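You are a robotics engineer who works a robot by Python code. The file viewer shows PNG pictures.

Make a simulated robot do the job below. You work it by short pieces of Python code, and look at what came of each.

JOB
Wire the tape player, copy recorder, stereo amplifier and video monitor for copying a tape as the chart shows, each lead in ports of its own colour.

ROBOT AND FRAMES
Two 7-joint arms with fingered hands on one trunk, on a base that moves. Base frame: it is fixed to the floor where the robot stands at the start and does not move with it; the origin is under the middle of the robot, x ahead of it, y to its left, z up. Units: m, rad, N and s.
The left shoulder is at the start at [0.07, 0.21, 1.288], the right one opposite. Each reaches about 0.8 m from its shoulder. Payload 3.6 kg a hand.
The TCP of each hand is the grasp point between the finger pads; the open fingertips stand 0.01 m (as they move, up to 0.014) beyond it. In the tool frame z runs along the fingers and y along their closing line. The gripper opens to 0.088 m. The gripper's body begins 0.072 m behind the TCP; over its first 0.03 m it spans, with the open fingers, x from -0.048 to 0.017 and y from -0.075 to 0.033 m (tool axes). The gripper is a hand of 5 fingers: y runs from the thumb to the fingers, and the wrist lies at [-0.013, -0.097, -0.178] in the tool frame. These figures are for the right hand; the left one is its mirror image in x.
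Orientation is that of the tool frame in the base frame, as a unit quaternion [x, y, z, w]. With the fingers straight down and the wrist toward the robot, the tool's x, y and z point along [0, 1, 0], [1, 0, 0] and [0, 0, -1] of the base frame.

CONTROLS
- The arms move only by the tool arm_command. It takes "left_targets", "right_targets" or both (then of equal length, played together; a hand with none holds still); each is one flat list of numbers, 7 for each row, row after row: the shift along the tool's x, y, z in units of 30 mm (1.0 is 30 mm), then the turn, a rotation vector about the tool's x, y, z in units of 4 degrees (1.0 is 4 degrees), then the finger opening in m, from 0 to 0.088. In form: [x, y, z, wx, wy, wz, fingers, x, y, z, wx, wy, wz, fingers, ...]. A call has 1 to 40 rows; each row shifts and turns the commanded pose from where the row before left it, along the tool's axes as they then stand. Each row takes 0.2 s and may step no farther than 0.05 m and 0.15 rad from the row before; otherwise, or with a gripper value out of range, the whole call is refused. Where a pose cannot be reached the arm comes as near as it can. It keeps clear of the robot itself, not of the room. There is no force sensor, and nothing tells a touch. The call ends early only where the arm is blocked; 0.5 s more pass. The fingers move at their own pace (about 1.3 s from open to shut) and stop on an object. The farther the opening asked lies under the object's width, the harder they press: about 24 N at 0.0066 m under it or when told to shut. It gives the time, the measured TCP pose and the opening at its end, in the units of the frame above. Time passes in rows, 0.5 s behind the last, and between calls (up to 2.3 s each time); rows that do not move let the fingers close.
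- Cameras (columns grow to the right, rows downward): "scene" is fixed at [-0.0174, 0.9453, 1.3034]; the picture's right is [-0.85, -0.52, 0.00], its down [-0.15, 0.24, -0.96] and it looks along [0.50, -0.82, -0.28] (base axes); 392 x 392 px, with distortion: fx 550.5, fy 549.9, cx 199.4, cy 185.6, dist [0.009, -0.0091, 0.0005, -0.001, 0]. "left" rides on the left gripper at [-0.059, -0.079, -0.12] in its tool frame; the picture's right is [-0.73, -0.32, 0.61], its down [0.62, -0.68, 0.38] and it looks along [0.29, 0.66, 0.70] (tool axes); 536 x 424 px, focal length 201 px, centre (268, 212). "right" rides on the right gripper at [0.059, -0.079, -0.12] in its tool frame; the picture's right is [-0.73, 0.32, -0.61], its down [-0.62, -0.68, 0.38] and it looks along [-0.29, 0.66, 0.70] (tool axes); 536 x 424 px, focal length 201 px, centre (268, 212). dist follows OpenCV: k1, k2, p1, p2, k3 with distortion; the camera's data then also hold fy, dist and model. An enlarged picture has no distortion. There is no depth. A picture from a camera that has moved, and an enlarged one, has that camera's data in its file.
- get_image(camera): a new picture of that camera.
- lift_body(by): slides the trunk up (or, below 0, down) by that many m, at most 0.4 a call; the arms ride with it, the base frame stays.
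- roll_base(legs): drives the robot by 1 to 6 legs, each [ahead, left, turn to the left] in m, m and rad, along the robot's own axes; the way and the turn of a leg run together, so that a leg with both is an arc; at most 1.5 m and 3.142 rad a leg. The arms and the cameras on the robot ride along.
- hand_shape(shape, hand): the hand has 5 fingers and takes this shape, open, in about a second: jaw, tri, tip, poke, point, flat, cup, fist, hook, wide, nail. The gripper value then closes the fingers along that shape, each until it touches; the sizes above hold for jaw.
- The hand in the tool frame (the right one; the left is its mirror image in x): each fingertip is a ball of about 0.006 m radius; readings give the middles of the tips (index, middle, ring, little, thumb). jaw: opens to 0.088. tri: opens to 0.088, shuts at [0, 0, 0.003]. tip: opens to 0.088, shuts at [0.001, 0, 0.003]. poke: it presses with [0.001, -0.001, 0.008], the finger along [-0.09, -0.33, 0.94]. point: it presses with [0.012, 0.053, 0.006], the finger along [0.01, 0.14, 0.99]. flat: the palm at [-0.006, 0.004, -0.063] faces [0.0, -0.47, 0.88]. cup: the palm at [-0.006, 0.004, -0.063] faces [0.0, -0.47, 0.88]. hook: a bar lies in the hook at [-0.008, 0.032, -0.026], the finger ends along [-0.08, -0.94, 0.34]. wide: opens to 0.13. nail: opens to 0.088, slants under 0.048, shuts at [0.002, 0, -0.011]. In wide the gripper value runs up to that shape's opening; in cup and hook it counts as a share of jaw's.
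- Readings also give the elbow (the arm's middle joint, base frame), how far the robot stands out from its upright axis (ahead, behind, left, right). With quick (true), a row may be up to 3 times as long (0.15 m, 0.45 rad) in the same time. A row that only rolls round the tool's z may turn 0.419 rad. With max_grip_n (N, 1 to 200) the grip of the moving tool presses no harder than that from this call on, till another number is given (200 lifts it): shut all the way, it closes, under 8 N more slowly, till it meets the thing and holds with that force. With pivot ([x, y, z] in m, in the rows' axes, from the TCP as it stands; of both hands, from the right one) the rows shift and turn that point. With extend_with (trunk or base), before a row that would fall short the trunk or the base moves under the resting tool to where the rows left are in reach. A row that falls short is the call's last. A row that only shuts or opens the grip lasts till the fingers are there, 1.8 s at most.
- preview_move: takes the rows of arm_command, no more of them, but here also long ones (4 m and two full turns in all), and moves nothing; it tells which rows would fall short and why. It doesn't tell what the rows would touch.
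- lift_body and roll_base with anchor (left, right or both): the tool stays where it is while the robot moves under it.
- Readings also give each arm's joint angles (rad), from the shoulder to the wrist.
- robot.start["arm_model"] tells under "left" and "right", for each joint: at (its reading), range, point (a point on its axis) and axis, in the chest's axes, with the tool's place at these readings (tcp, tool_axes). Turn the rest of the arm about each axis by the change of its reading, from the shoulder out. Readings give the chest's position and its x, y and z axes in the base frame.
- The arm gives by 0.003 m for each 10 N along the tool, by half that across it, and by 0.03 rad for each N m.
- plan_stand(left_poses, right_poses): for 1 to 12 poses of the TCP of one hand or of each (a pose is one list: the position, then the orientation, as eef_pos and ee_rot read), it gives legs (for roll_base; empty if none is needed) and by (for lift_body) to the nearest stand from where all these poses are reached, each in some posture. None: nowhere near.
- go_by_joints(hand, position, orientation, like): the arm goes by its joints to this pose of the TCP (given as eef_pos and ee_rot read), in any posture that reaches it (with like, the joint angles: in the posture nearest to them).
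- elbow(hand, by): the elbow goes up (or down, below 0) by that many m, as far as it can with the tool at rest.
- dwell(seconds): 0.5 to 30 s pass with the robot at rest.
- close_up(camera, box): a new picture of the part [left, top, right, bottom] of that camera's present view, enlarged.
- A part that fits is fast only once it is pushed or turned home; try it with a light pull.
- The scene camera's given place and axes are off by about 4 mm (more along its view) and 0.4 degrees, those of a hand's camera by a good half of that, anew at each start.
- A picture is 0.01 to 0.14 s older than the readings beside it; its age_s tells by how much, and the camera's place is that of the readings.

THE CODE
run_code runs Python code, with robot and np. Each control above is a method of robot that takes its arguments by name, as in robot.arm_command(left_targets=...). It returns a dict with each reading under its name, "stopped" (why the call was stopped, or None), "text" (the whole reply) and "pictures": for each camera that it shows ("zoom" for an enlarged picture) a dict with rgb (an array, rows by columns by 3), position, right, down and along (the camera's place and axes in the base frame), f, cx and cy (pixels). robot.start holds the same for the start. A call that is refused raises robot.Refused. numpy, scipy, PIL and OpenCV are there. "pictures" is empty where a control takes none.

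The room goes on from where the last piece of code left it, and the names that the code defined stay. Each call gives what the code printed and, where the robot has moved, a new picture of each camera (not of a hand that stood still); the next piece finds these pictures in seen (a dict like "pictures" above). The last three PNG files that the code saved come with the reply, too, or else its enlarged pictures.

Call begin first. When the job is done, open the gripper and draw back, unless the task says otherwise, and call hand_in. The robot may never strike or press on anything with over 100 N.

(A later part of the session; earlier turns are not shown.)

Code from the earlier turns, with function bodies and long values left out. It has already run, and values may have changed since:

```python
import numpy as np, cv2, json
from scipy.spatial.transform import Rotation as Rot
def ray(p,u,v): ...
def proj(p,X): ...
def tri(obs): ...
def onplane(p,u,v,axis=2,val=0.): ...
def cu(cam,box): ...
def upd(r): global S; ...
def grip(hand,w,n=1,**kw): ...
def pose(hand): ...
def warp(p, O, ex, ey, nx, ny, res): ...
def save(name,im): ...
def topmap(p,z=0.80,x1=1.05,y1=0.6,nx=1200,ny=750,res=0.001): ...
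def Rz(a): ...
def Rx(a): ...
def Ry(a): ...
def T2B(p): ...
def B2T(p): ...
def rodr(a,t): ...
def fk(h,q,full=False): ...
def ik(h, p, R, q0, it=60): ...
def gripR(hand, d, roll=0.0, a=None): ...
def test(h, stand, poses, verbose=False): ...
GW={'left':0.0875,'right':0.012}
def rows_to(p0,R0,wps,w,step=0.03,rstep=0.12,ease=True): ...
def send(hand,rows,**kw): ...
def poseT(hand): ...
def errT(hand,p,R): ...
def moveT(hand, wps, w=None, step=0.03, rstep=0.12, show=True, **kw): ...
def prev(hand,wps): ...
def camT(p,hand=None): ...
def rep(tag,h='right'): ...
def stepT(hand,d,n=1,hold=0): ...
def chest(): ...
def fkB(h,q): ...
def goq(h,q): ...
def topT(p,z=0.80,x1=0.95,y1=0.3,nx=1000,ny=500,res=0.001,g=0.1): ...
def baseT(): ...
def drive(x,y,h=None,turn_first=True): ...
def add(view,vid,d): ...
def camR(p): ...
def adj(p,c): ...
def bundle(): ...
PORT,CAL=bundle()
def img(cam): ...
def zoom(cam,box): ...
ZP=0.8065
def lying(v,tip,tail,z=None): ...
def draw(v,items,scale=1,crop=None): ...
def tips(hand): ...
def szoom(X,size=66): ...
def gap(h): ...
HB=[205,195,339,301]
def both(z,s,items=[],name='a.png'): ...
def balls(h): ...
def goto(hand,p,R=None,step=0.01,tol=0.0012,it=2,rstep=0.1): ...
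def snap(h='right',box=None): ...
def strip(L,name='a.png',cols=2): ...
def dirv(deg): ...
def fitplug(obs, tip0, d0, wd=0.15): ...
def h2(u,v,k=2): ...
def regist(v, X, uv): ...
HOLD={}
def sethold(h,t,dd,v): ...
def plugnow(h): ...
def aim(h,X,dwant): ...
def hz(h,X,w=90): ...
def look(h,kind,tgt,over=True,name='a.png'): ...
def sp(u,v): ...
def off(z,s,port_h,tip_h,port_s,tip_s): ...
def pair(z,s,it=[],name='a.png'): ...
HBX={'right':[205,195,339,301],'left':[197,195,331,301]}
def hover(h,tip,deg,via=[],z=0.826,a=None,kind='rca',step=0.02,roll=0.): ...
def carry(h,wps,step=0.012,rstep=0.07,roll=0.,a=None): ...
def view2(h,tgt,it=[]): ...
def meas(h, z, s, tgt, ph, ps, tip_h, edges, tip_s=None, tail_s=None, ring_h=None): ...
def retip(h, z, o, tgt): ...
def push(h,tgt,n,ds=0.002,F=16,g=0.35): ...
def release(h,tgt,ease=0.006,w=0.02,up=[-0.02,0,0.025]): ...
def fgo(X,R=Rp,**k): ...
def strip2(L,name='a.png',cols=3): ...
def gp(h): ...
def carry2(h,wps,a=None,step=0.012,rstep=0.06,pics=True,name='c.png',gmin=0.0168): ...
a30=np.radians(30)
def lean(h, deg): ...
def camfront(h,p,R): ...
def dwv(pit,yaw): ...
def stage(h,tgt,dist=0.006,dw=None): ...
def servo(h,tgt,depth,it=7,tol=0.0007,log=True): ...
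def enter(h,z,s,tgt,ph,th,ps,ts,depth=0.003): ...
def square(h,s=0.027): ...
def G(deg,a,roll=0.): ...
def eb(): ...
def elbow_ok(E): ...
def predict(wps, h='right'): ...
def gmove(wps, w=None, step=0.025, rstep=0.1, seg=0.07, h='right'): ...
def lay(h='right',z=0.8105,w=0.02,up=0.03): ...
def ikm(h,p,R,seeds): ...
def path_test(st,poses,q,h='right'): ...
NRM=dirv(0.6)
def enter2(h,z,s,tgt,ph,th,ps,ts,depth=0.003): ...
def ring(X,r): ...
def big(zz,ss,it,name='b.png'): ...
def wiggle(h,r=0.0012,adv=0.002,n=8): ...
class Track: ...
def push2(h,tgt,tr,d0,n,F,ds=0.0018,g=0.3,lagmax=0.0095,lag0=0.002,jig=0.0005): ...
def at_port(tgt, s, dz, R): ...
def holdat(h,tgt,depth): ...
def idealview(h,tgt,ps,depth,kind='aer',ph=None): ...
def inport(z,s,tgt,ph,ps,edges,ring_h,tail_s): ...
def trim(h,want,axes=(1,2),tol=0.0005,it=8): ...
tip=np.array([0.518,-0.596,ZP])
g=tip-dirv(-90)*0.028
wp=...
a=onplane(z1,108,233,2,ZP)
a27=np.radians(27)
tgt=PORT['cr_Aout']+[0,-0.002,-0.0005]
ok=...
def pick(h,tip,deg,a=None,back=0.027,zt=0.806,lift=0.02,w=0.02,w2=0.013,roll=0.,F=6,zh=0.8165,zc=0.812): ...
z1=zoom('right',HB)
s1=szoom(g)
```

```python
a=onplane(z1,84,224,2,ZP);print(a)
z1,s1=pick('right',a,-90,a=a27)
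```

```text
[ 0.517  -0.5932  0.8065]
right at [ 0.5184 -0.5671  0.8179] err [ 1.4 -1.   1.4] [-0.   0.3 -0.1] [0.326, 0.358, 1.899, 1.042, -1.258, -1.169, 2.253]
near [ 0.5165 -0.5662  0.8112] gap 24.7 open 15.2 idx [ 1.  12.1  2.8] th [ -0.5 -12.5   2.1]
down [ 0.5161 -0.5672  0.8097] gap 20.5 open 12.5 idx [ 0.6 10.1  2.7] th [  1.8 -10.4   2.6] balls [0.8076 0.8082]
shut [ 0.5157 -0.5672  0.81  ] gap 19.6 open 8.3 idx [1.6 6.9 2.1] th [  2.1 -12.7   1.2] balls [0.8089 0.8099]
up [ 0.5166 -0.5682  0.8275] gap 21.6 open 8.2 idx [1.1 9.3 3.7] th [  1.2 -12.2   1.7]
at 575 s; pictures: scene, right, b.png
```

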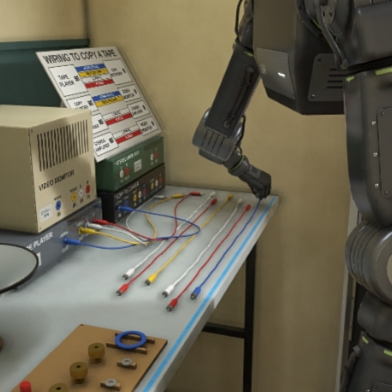

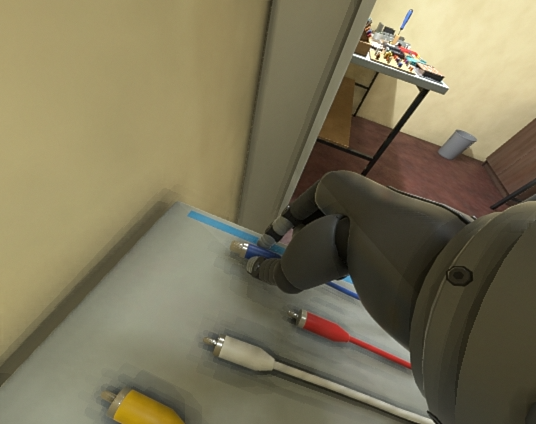

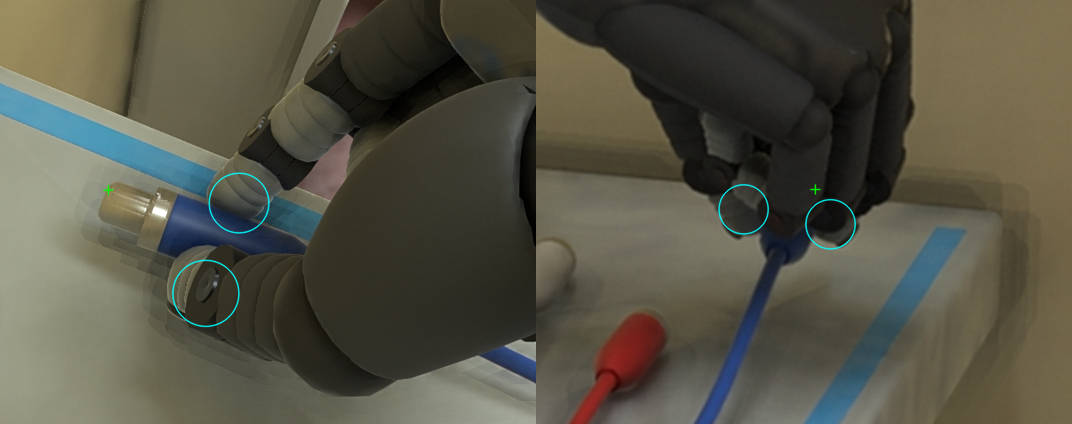

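```python
grip('right',0.0,max_grip_n=5)
ok=carry2('right',[([0.57,-0.53,0.83],-68),([0.64,-0.48,0.828],-42),([0.71,-0.41,0.83],-18),([0.78,-0.345,0.843],0,0.2,a30)],a=a27,step=0.022,rstep=0.11)
if ok: z1,s1=view2('right',tgt)
```

```text
[ 0.5705 -0.5292  0.8307] -68 gap 21.6 open 8.3  [0.398, 0.129, 1.799, 1.356, -1.145, -1.005, 1.901]
[ 0.6417 -0.4777  0.8268] -42 gap 20.4 open 8.3  [0.414, -0.045, 1.703, 1.487, -0.981, -0.791, 1.552]
[ 0.7083 -0.4139  0.8299] -18 gap 20.4 open 8.3  [0.562, -0.162, 1.782, 1.578, -0.688, -0.553, 0.932]
[ 0.7805 -0.3447  0.8455] 0 gap 20.4 open 8.1  [0.716, -0.157, 1.829, 1.616, -0.325, -0.74, 0.363]
pred off [26.8  4.  -4.6] gap 20.4 open 8.1 idx [1.4 8.1 3.4] th [  1.2 -12.2   1.7]
at 582 s; pictures: scene, right, c.png, a.png
```

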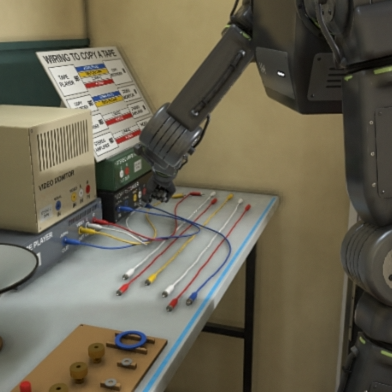

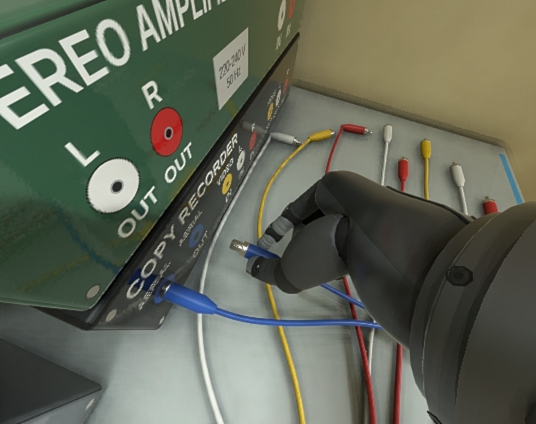

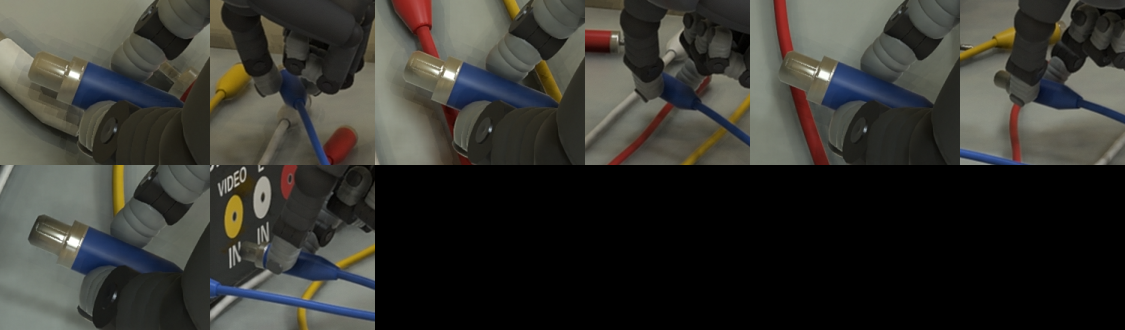

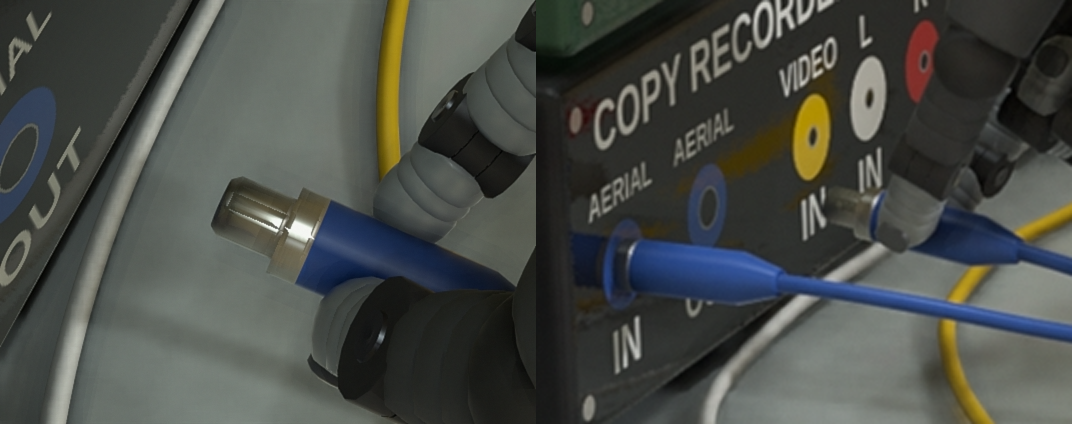

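```python
eb()
X,e=tri([(z1,17,158),(s1,*sp(708,207))]);print('port',X,e,tgt);tgt=(X+tgt)/2
zz,ss,t,dd=meas('right',z1,s1,tgt,(17,158),(708,207),(222,205),[(331,201),(450,251),(296,283),(325,294)],(828,205),(1019,249),(313,242))
pair(zz,ss,[('aer',t,dd)],'b.png')
def approach(h,tgt,dw=None,it=5):
    p1,R1=aim(h,tgt-NRM*0.005,NRM if dw is None else dw);print('camera front at touch',round(camfront(h,p1,R1)+0.005,4))
    moveT(h,[(p1-NRM*0.008,R1),(p1,R1)],step=0.007,rstep=0.06,show=False)
    servo(h,tgt,-0.003,it=it)
    return view2(h,tgt)
z1,s1=approach('right',tgt,dwv(1.5,0.6))
```

```text
elbow [ 0.5754 -0.0236  1.103 ] [0.716, -0.157, 1.829, 1.616, -0.325, -0.74, 0.363]
port [ 0.8342 -0.3402  0.841 ] [0.0001, 0.0001] [ 0.8344 -0.3406  0.8403]
tip [ 0.8059 -0.3442  0.8429] yaw 0.5 pitch 6.5 maxres 1.4
offset [28.4  3.8 -2.2] axis-mid [ 0.5 -2.1 -4.1]
camera front at touch 0.8299
 off [ 3.9 -0.2  1.4] off [4.1 0.3 1.3] off [2.9 0.4 0.8] off [2.9 0.3 0.8] off [3.1 0.  1.2]
pred off [3.1 0.  1.2] gap 20.4 open 8.1 idx [1.4 8.1 3.4] th [  1.2 -12.2   1.7]
at 586 s; pictures: scene, right, b.png, a.png
```

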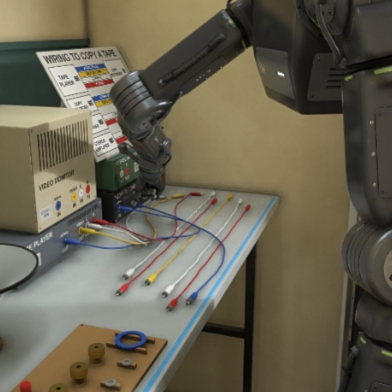

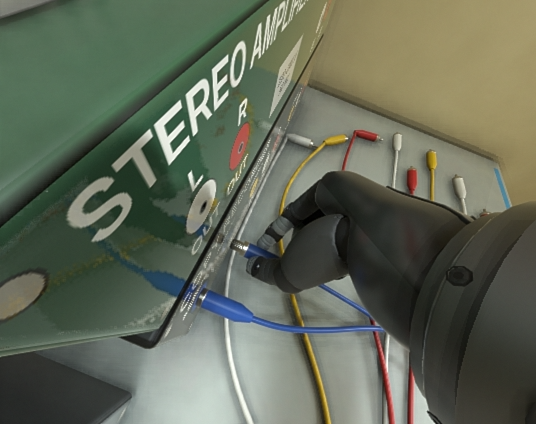

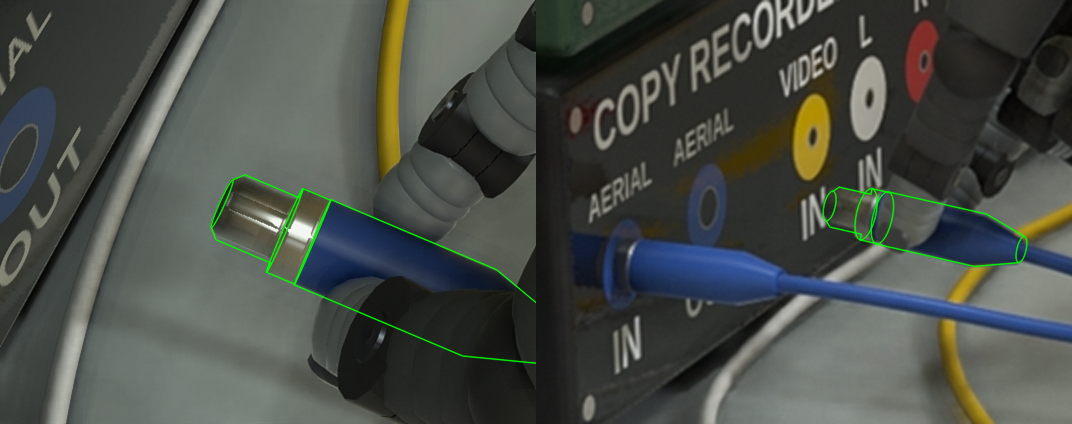

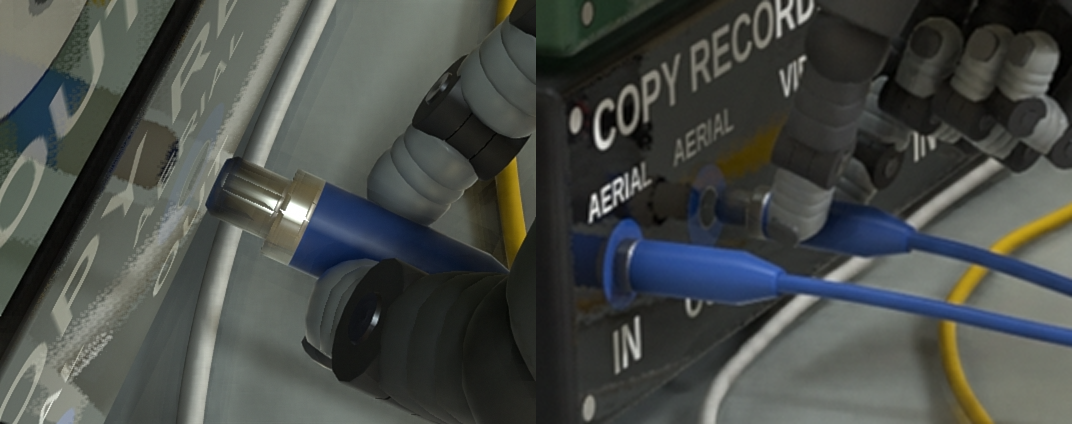

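```python
stepT('right',-NRM*0.015,n=2);eb()
moveT('right',[([0.738,-0.40,0.825],G(-10,28))],step=0.014,rstep=0.08);eb();print(gap('right'))
lay(z=0.8125,w=0.022,up=0.04)
r=upd(robot.elbow(hand='right',by=-0.1));eb()
```

```text
elbow [ 0.6432 -0.0312  1.1661] [1.023, -0.028, 2.117, 1.578, -0.496, -0.611, 0.058]
right at [ 0.7382 -0.3999  0.8246] err mm [ 0.2  0.1 -0.4] deg [-0.   0.1 -0. ] q [0.869, -0.024, 2.159, 1.524, -0.213, -0.374, -0.021]
elbow [ 0.6175 -0.0401  1.1299] [0.869, -0.024, 2.159, 1.524, -0.213, -0.374, -0.021]
gap 20.4 open 7.8 idx [1.4 8.1 3.4] th [  1.2 -12.2   1.7]
elbow [ 0.5017 -0.0496  1.0551] [0.396, -0.187, 1.515, 1.644, -0.588, -0.716, 0.977]
at 594 s; pictures: scene, right
```

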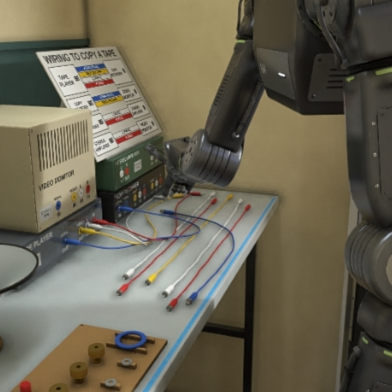

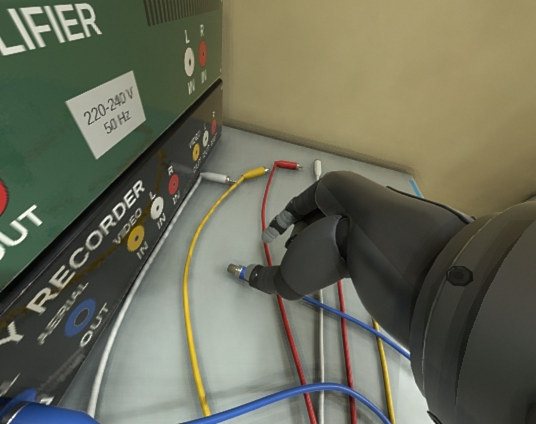

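```python
def posture(qlike,h='right'):
    p,R=pose(h)
    r=upd(robot.go_by_joints(hand=h,position=[float(x) for x in p],orientation=[float(x) for x in Rot.from_matrix(R).as_quat()],like=[float(x) for x in qlike]));eb();print(poseT(h)[0])
moveT('right',[([0.72,-0.40,0.88],G(-10,28))])
posture([-0.35,0.2,0.6,1.7,-0.35,-1.15,1.9])
moveT('right',[([0.738,-0.40,0.85],G(-10,33)),([0.738,-0.40,0.83],G(-10,33))]);eb()
upd(robot.dwell(seconds=0.5))
z1=zoom('right',HB);s1=szoom([0.745,-0.40,0.81]);pair(z1,s1)
```

```text
right at [ 0.7209 -0.3998  0.8797] err mm [ 0.9  0.2 -0.3] deg [-0.  -0.  -0.1] q [0.267, -0.216, 1.395, 1.78, -0.524, -0.853, 1.042]
elbow [ 0.3538 -0.2523  1.0621] [-0.429, 0.239, 0.632, 1.787, -0.305, -1.236, 1.97]
[ 0.7206 -0.4001  0.8802]
right at [ 0.7364 -0.4005  0.8293] err mm [-1.6 -0.5 -0.7] deg [0.2 0.2 0.1] q [-0.358, 0.222, 0.592, 1.559, -0.428, -1.014, 2.117]
elbow [ 0.3703 -0.2373  1.0546] [-0.358, 0.222, 0.592, 1.559, -0.428, -1.014, 2.117]
at 598 s; pictures: scene, right, a.png
```

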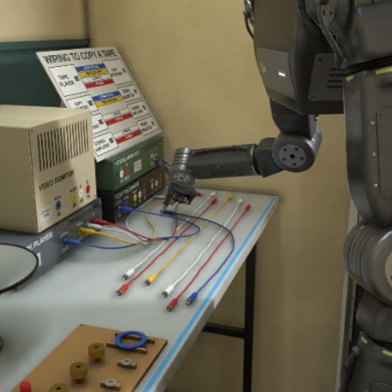

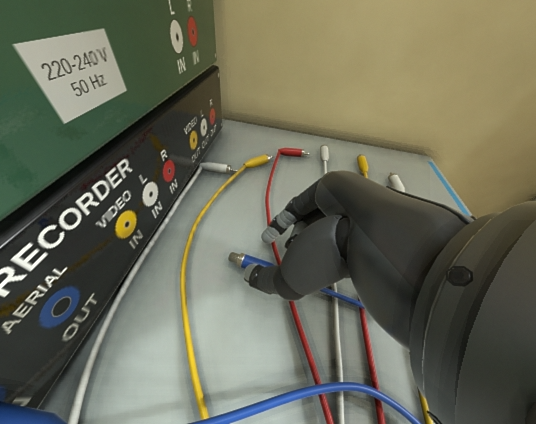

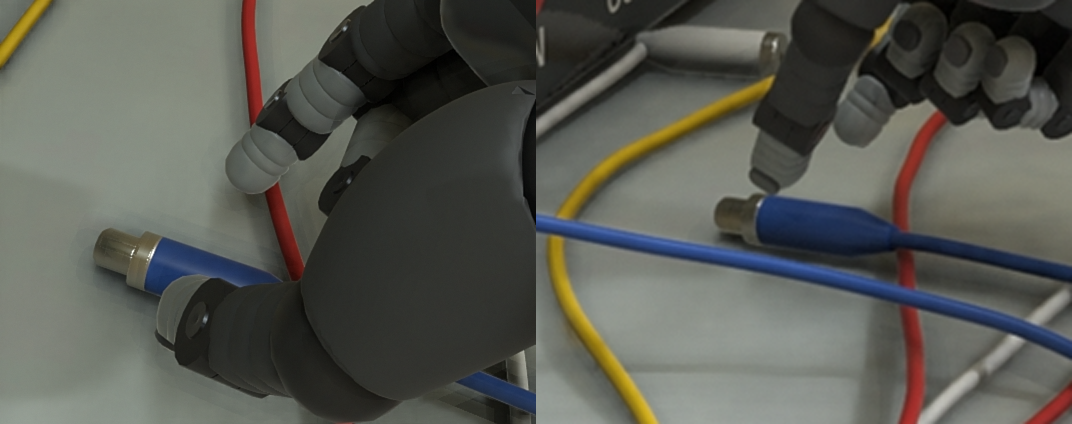

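```python
t,dd=fitplug([(z1,'c',0,(100,247)),(z1,'e',0.006,(163,237)),(z1,'e',0.006,(260,269)),(z1,'e',0.006,(143,290)),(s1,'c',0,sp(720,213)),(s1,'c',0.047,sp(897,240))],np.array([0.765,-0.405,ZP]),dirv(-10),wd=0.4)
deg=np.degrees(np.arctan2(dd[1],dd[0]));a33=np.radians(33)
z1,s1=pick('right',t,deg,a=a33,back=0.028,zt=0.802,w2=0.015,F=6)
ok=carry2('right',[([0.76,-0.37,0.843],-4,0.1),([0.785,-0.341,0.843],0,0.2)],a=a33,step=0.014,rstep=0.08)
if ok: z1,s1=view2('right',tgt);eb()
```

```text
tip [ 0.7646 -0.4054  0.8064] yaw -7.2 pitch -0.2 maxres 1.7
right at [ 0.7371 -0.4016  0.8184] err [0.3 0.4 1.9] [-0.2  0.2 -0.1] [-0.363, 0.232, 0.583, 1.511, -0.431, -0.942, 2.117]
near [ 0.7363 -0.4005  0.8132] gap 26.4 open 14.0 idx [ 0.  12.5  3.3] th [ -0.2 -13.9   2.3]
down [ 0.7366 -0.4021  0.81  ] gap 26.9 open 15.5 idx [ 0.3 13.   2.6] th [  1.9 -13.8   1.7] balls [0.808  0.8096]
shut [ 0.7366 -0.4003  0.8102] gap 18.4 open 6.1 idx [1.2 9.3 3.7] th [ 1.8 -9.1  3.3] balls [0.8079 0.8083]
up [ 0.7372 -0.4006  0.8301] gap 19.4 open 5.5 idx [1.2 9.3 3.7] th [  1.3 -10.1   2.4]
[ 0.7588 -0.3688  0.8434] -4 gap 19.4 open 5.5  [-0.363, 0.248, 0.571, 1.625, -0.271, -1.005, 2.019]
[ 0.7855 -0.3429  0.8435] 0 gap 19.4 open 5.5  [-0.321, 0.302, 0.532, 1.599, -0.124, -1.007, 1.951]
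pred off [20.8  2.  -0.9] gap 19.4 open 5.5 idx [1.2 9.3 3.7] th [  1.3 -10.1   2.4]
elbow [ 0.3923 -0.2489  1.0569] [-0.321, 0.302, 0.532, 1.599, -0.124, -1.007, 1.951]
at 610 s; pictures: scene, right, b.png, c.png, a.png
```

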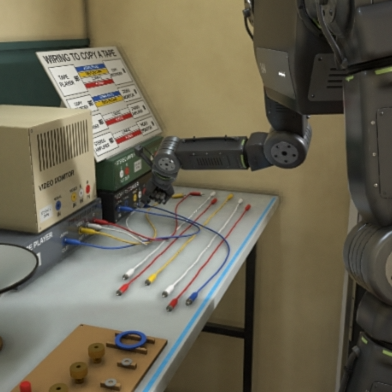

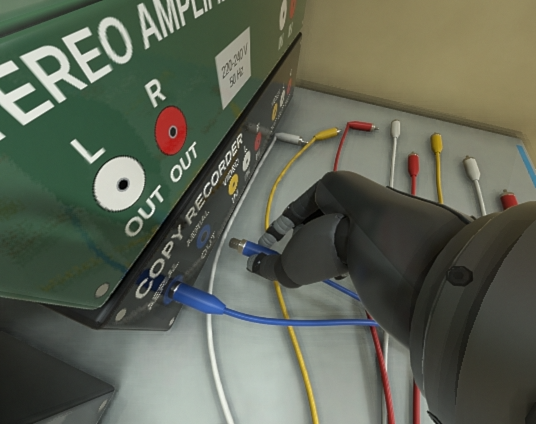

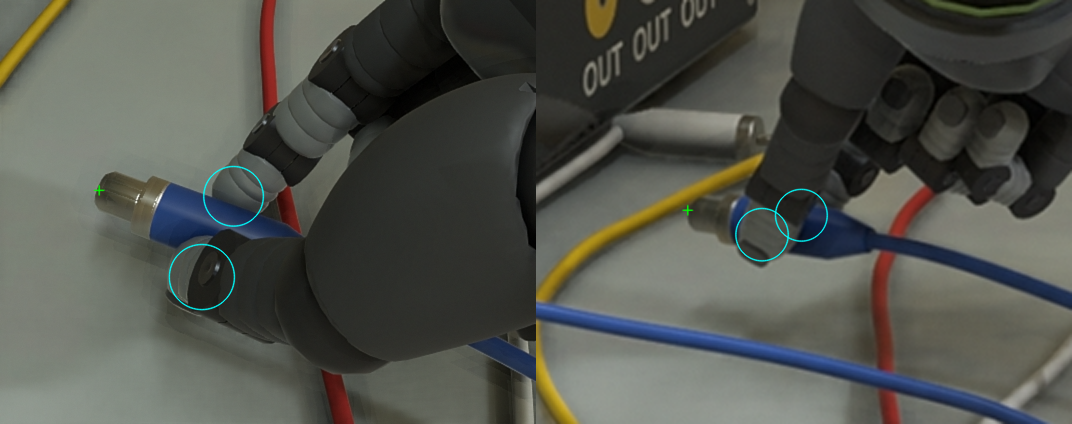

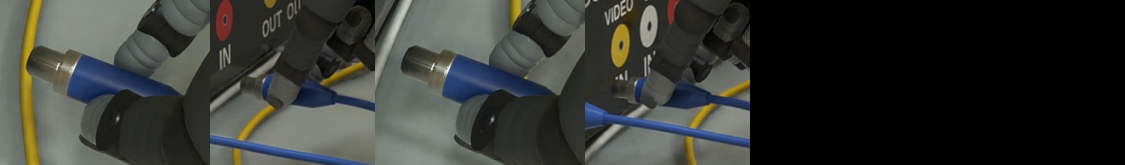

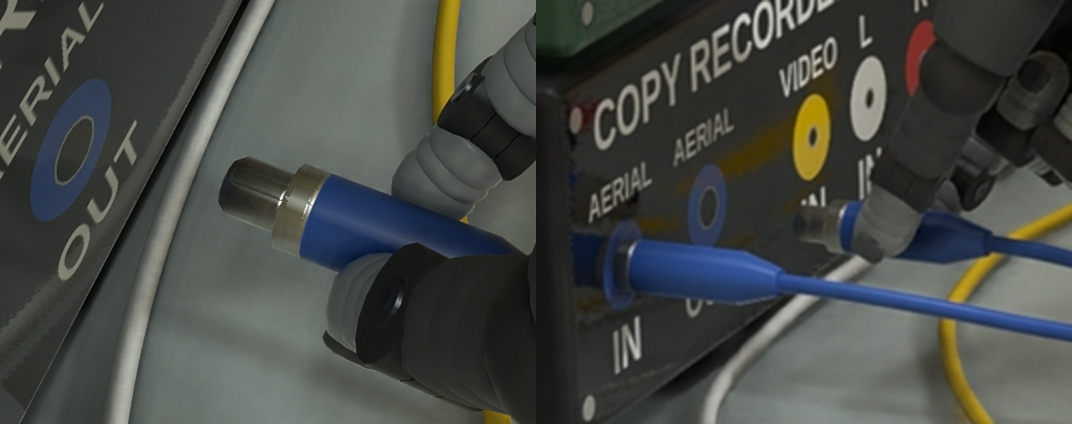

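```python
zz,ss,t,dd=meas('right',z1,s1,tgt,(74,150),(708,207),(228,184),[(331,174),(480,229),(299,256),(338,271)],(797,220),(990,245),(315,215))
pair(zz,ss,[('aer',t,dd)],'b.png')
z1,s1=approach('right',tgt)
```

```text
tip [ 0.8138 -0.3443  0.8384] yaw 0.3 pitch 0.9 maxres 0.9
offset [20.5  3.9  2.2] axis-mid [ 0.1 -2.3 -3.7]
camera front at touch 0.8086
 off [3.1 0.1 2.4] off [ 3.4  0.5 -0.4]
pred off [ 3.4  0.5 -0.4] gap 19.4 open 5.5 idx [1.2 9.3 3.7] th [  1.3 -10.1   2.4]
at 613 s; pictures: scene, right, b.png, a.png
```

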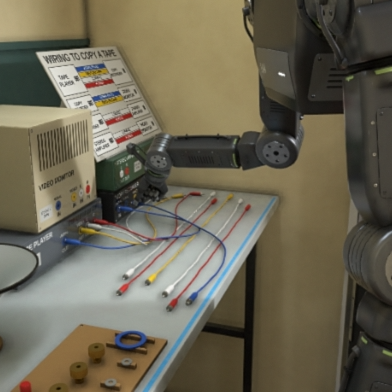

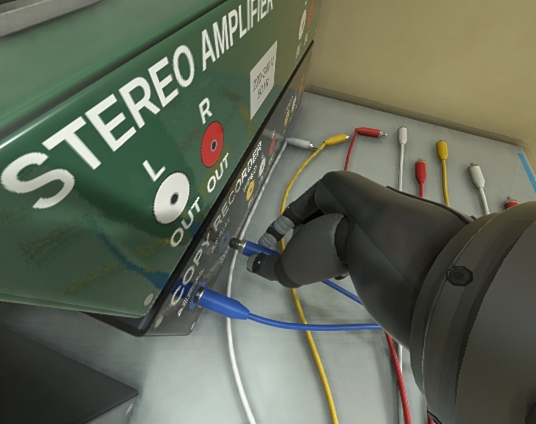

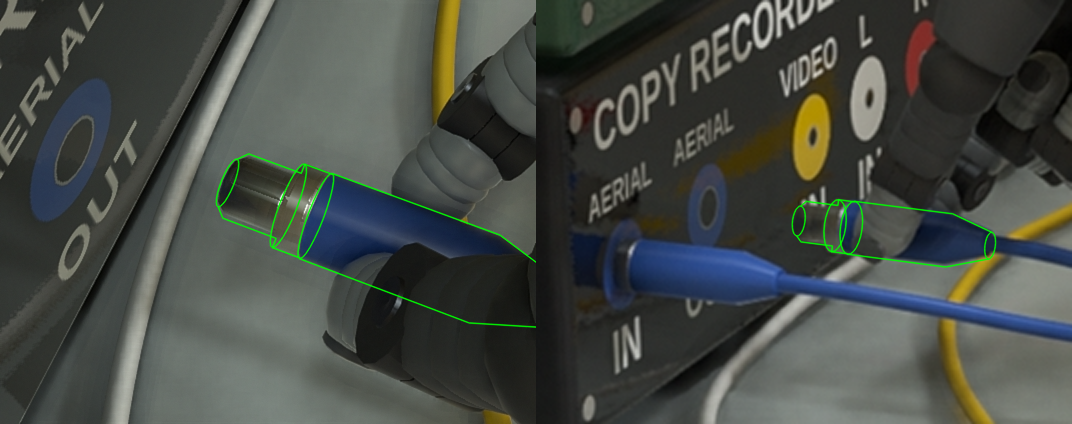

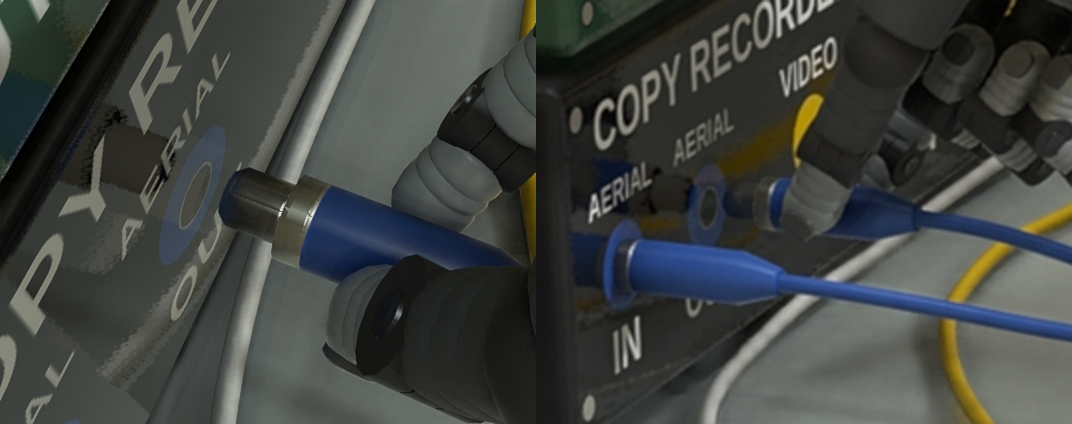

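```python
def enter3(h,z,s,tgt,ph,th,ps,ts,kind='rca',depth=0.002,wig=True):
    o=off(z,s,ph,th,ps,ts);retip(h,z,o,tgt)
    if np.hypot(o[1],o[2])>0.0009: servo(h,tgt,-0.0025,it=5)
    e=tgt-plugnow(h)[0]
    stepT(h,NRM*(e[0]+depth)+[0,0.4*e[1],0.4*e[2]],n=2,hold=1);print(np.round((tgt-plugnow(h)[0])*1000,1))
    if wig: wiggle(h,r=0.001)
    return idealview(h,tgt,ps,0.0025,kind)
z1,s1=enter3('right',z1,s1,tgt,(197,196),(228,195),(708,207),(724,197),'aer')
```

```text
port [ 0.8332 -0.3391  0.8413] [0.0003, 0.0003] tip [ 0.829  -0.3398  0.8439] [0.0007, 0.0007] offset mm [ 4.2  0.6 -2.6]
 off [ 4.  -0.9 -0.8] off [ 2.5  0.8 -0. ] off [2.3 0.9 0.1] off [2.3 1.  0.1] off [ 3.   0.6 -0.4]
[-0.8  0.2 -1.1]
wiggled [-3.  -1.1 -0.8]
gap 18.7 open 5.6 idx [-0.3 10.   4.3] th [ 1.1 -8.6  3.5] [ 0.8098 -0.3377  0.8448]
at 618 s; pictures: scene, right, a.png
```

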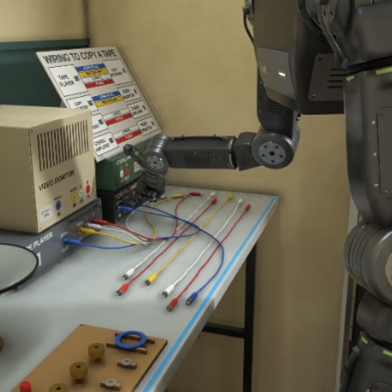

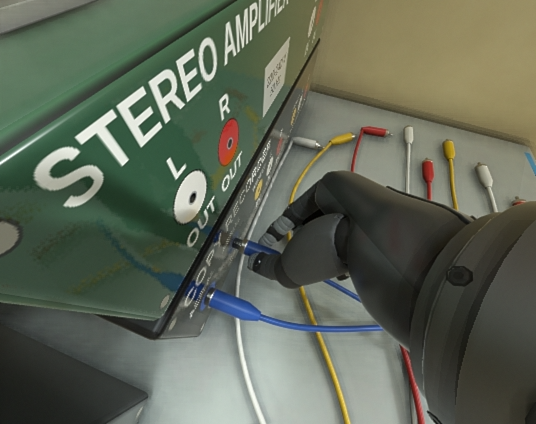

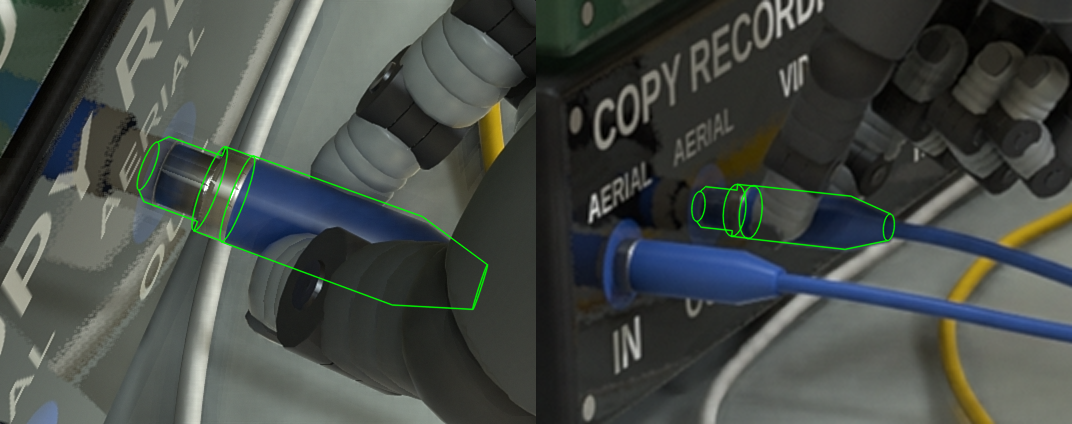

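```python
holdat('right',tgt,0.0015)
push('right',tgt,3,F=11,g=0.4)
z1,s1=idealview('right',tgt,(708,207),0.004)
```

```text
off [-3.   1.2  0.2] gap 18.2 
 off [-2.8  1.5 -0.4] gap 18.2 
 off [-2.6  1.1 -1.4] gap 17.7 
gap 17.7 open 5.1 idx [0.  9.7 3.8] th [ 0.3 -7.8  1.5] [ 0.8109 -0.3388  0.8462]
at 620 s; pictures: scene, a.png
```

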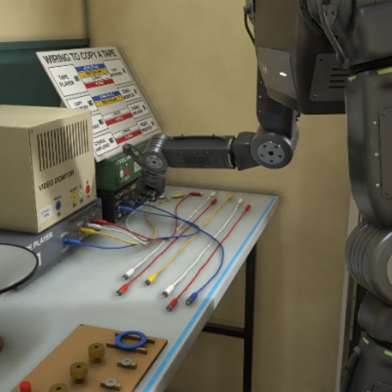

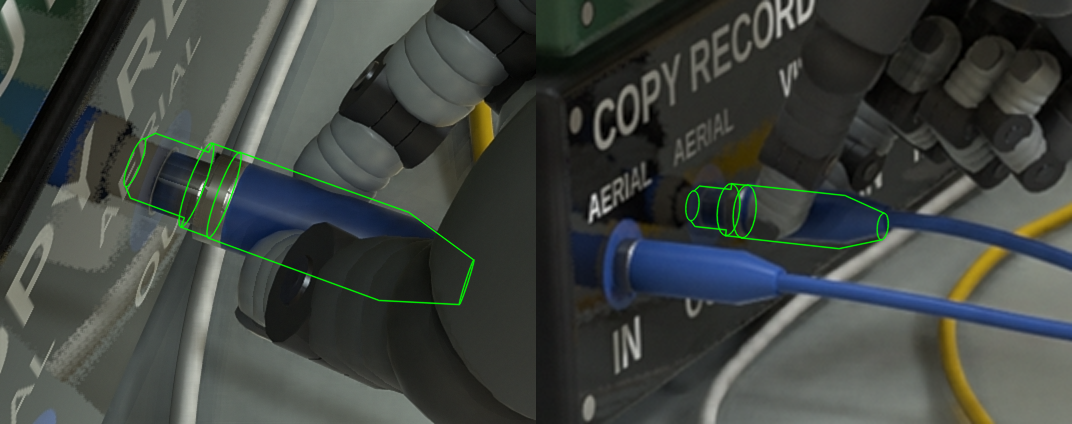

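```python
import inspect
h='right'
print(tgt,NRM,poseT(h)[0],gap(h),GW)
z,s=idealview(h,tgt,(708,207),0.002,'aer')
print(np.round((tgt-plugnow(h)[0])*1000,1))
```

```text
[ 0.8343 -0.3404  0.8406] [0.9999 0.0105 0.    ] [ 0.8109 -0.3388  0.8462] gap 17.7 open 5.1 idx [0.  9.7 3.8] th [ 0.3 -7.8  1.5] {'left': 0.02, 'right': 0}
gap 17.7 open 5.1 idx [0.  9.7 3.8] th [ 0.3 -7.8  1.5] [ 0.8109 -0.3388  0.8462]
[-2.6  1.1 -1.4]
at 620 s; pictures: a.png
```

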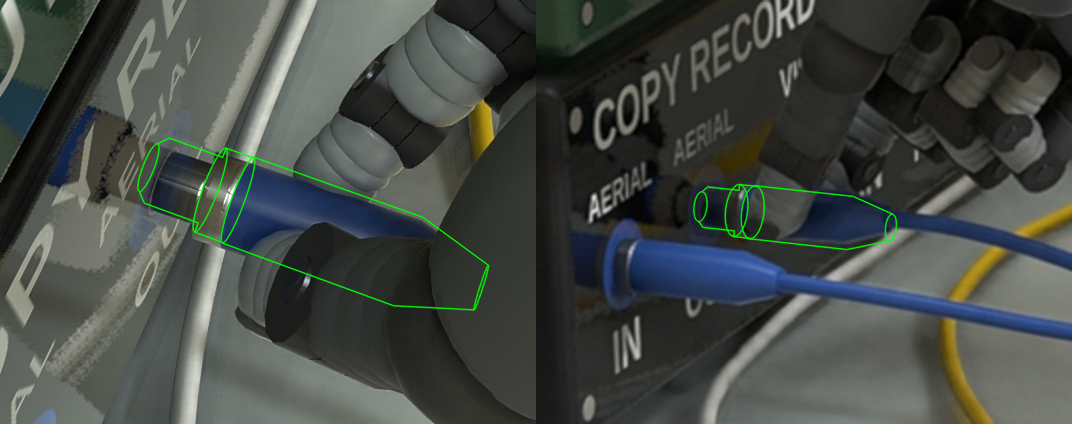

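```python
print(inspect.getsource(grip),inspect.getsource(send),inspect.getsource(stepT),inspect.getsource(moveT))
stepT(h,[0,0.0005,-0.0012],n=1,hold=1);print(np.round((tgt-plugnow(h)[0])*1000,1),gap(h))
wiggle(h,r=0.001,adv=0.001)
z,s=idealview(h,tgt,(708,207),0.002,'aer')
pair(z,s,name='b.png')
```

```text
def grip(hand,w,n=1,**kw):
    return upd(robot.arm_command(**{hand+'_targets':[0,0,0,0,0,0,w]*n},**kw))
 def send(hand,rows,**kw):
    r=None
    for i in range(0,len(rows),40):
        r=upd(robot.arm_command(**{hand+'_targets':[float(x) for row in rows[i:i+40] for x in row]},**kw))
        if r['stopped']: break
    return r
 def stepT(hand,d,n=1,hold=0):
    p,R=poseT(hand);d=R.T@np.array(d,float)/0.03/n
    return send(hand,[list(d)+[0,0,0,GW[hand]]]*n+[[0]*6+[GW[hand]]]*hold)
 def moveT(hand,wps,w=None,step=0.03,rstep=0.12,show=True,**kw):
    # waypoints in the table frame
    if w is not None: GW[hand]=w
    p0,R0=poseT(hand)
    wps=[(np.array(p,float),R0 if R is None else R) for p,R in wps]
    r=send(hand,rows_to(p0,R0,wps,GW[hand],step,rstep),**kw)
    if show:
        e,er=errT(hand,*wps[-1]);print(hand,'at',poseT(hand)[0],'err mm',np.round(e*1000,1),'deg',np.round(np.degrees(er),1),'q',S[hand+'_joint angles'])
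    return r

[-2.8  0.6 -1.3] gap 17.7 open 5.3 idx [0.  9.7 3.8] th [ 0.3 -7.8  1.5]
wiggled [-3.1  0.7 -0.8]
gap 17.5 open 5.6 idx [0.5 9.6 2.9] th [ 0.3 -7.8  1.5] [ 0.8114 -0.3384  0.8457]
at 623 s; pictures: scene, a.png, b.png
```

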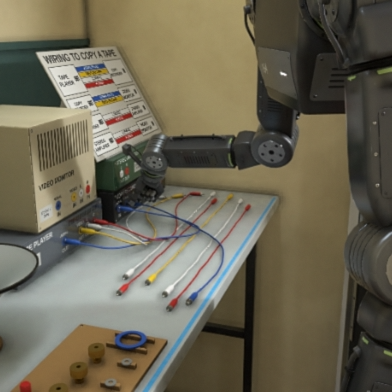

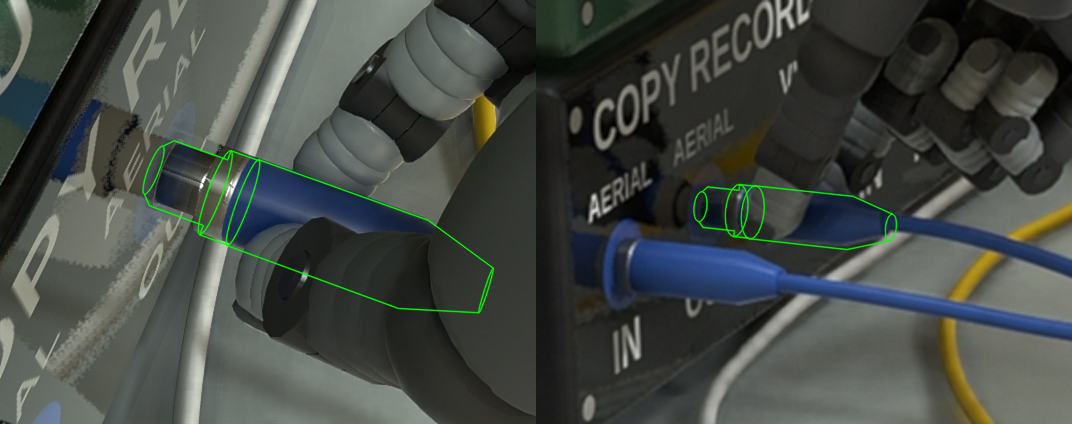

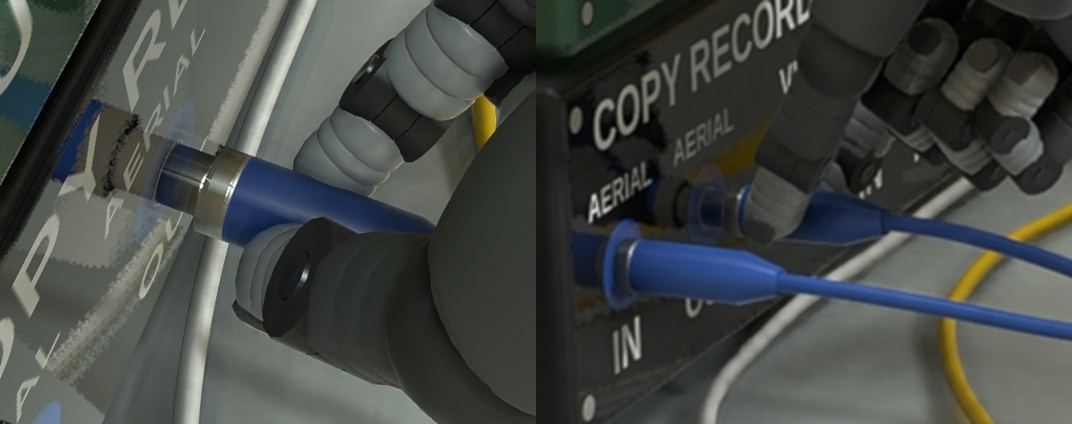

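```python
grip(h,0.0,max_grip_n=14)
for i in range(2):
    stepT(h,NRM*0.0015+[0,0.0002,-0.0003],n=1,hold=1);print(np.round((tgt-plugnow(h)[0])*1000,1),gap(h))
z,s=idealview(h,tgt,(708,207),0.005,'aer')
pair(z,s,name='b.png')
```

```text
[-3.2  0.7  1.6] gap 17.8 open 5.0 idx [0.5 9.6 2.9] th [ 2.6 -8.1  3.1]
[-3.7  0.6  1.6] gap 17.1 open 5.0 idx [0.5 9.6 2.9] th [ 0.7 -7.5  2.3]
gap 17.1 open 5.0 idx [0.5 9.6 2.9] th [ 0.7 -7.5  2.3] [ 0.8121 -0.3382  0.8433]
at 625 s; pictures: scene, a.png, b.png
```

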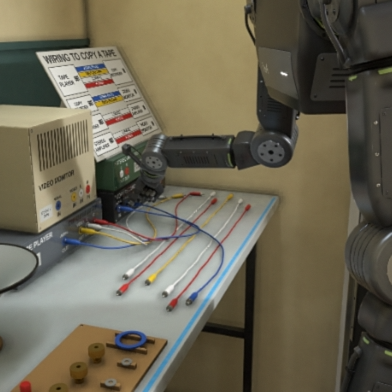

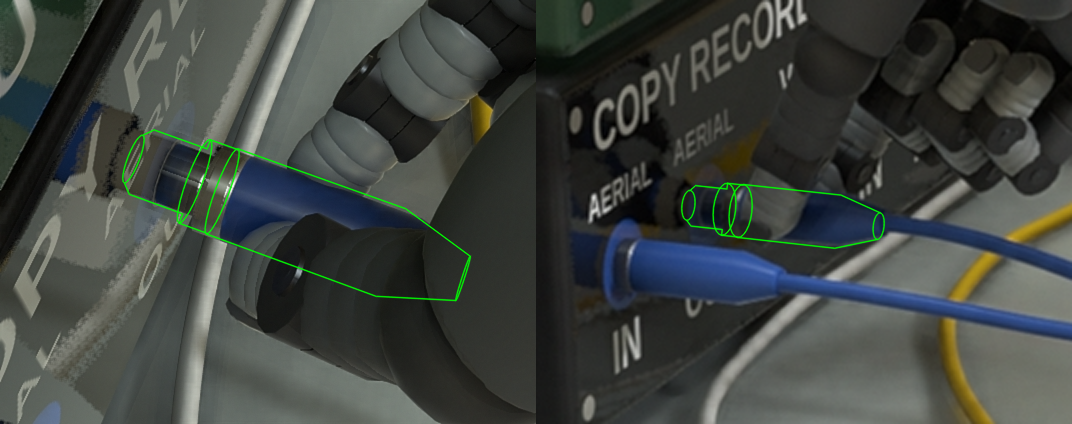

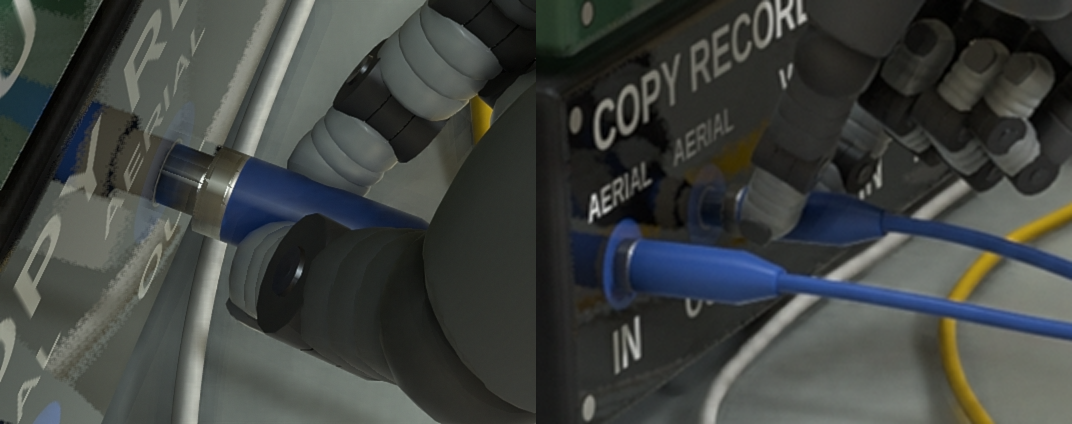

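```python
grip(h,0.0,max_grip_n=12)
wiggle(h,r=0.0012,adv=0.001);print(gap(h))
z,s=idealview(h,tgt,(708,207),0.004,'aer')
pair(z,s,name='b.png')
```

```text
wiggled [-14.9   0.7  -4.2]
gap 7.6 open 5.1 idx [1.8 5.6 2.3] th [ 0.  -1.5  0.3]
gap 7.6 open 5.1 idx [1.8 5.6 2.3] th [ 0.  -1.5  0.3] [ 0.8232 -0.3385  0.8487]
at 628 s; pictures: scene, right, a.png, b.png
```

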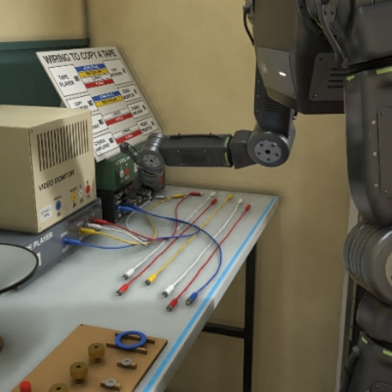

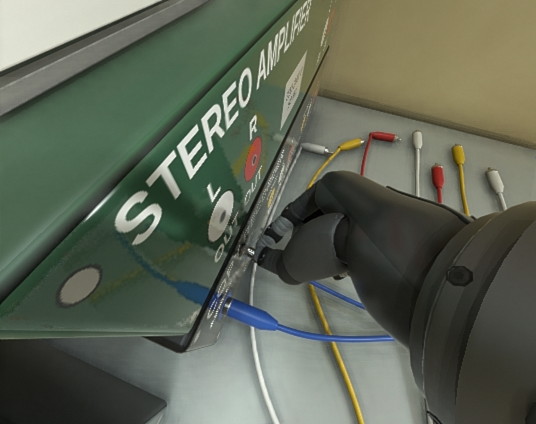

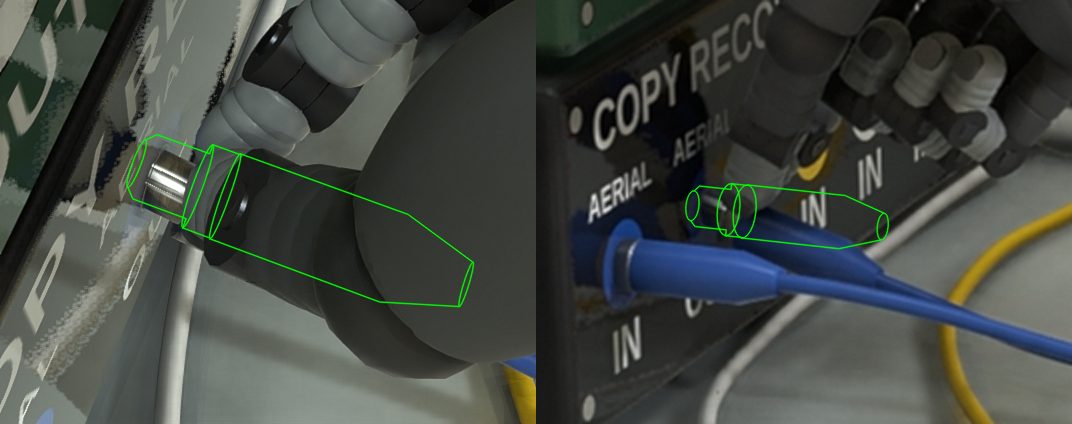

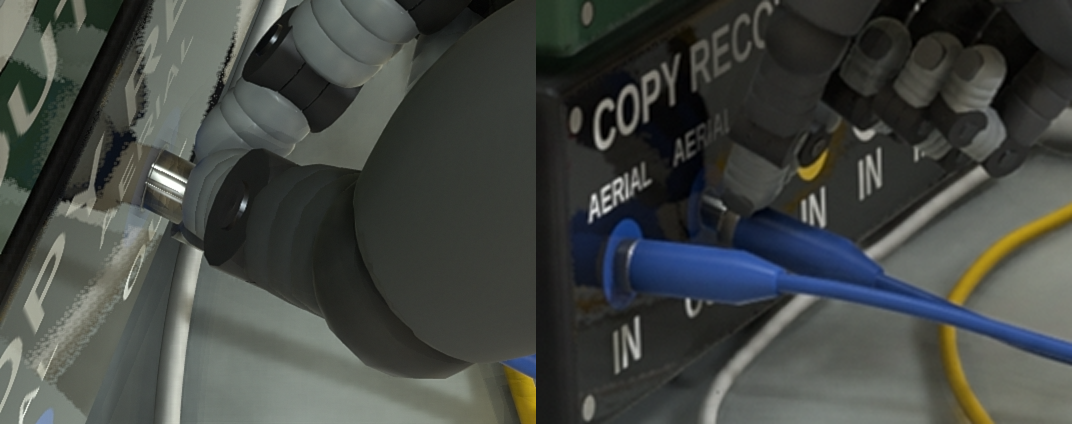

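```python
print(camfront(h,*poseT(h)))
stepT(h,[-0.004,0,0.008],n=3,hold=1)
GW[h]=0.02;grip(h,0.02)
stepT(h,[-0.02,0,0.006],n=4,hold=2);print(poseT(h)[0],gap(h))
z=hz(h,tgt+[-0.015,0,0]);s=szoom(tgt+[-0.02,0,0]);pair(z,s,name='b.png')
```

```text
0.8242679603325002
[ 0.7989 -0.3367  0.8573] gap 31.4 open 19.0 idx [-0.7 15.4  3.1] th [  0.6 -16.    3.1]
at 631 s; pictures: scene, right, b.png
```

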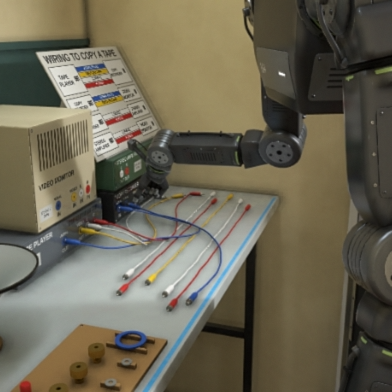

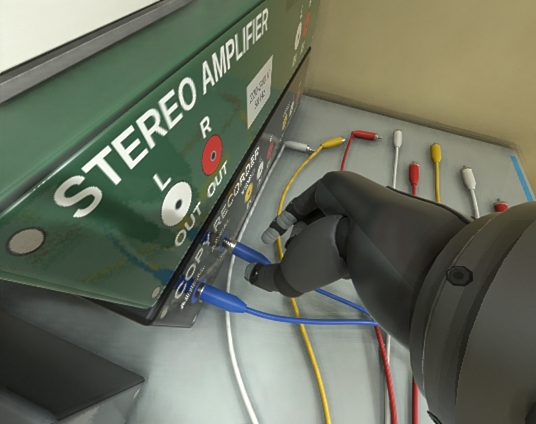

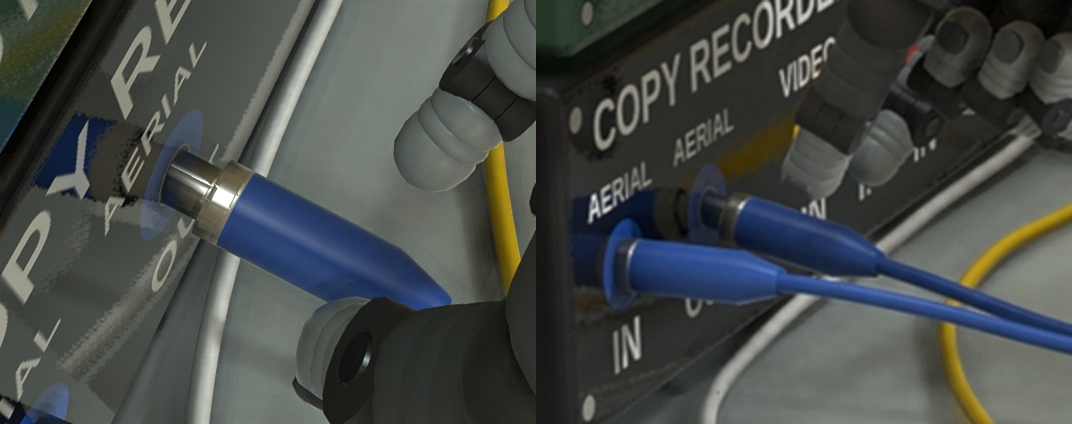

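```python
t,dd,zz,ss=inport(z,s,tgt,(174,175),(708,206),[(300,197),(380,239),(250,263),(310,295)],(234,211),(880,262))
save('a.png',np.hstack([draw(zz,[('aer',t,dd)]),draw(ss,[('aer',t,dd)],2,(70,90,338,302))]))
pair(z,s,balls(h)+[('pt',tgt)],name='b.png')
print(poseT(h)[1],tips(h))
```

```text
tip [ 0.8373 -0.3402  0.8416] yaw -3.4 pitch 10.6 maxres 1.5
depth 0.0030375655231450168 port seen at (array([ 0.8341, -0.3402,  0.8412]), [0.0, 0.0])
[[ 0.8507  0.0083  0.5255]
 [-0.097  -0.9802  0.1725]
 [ 0.5166 -0.1977 -0.8331]] (array([ 0.8001, -0.3512,  0.8513]), array([ 0.8009, -0.3205,  0.8582]))
at 631 s; pictures: a.png, b.png
```

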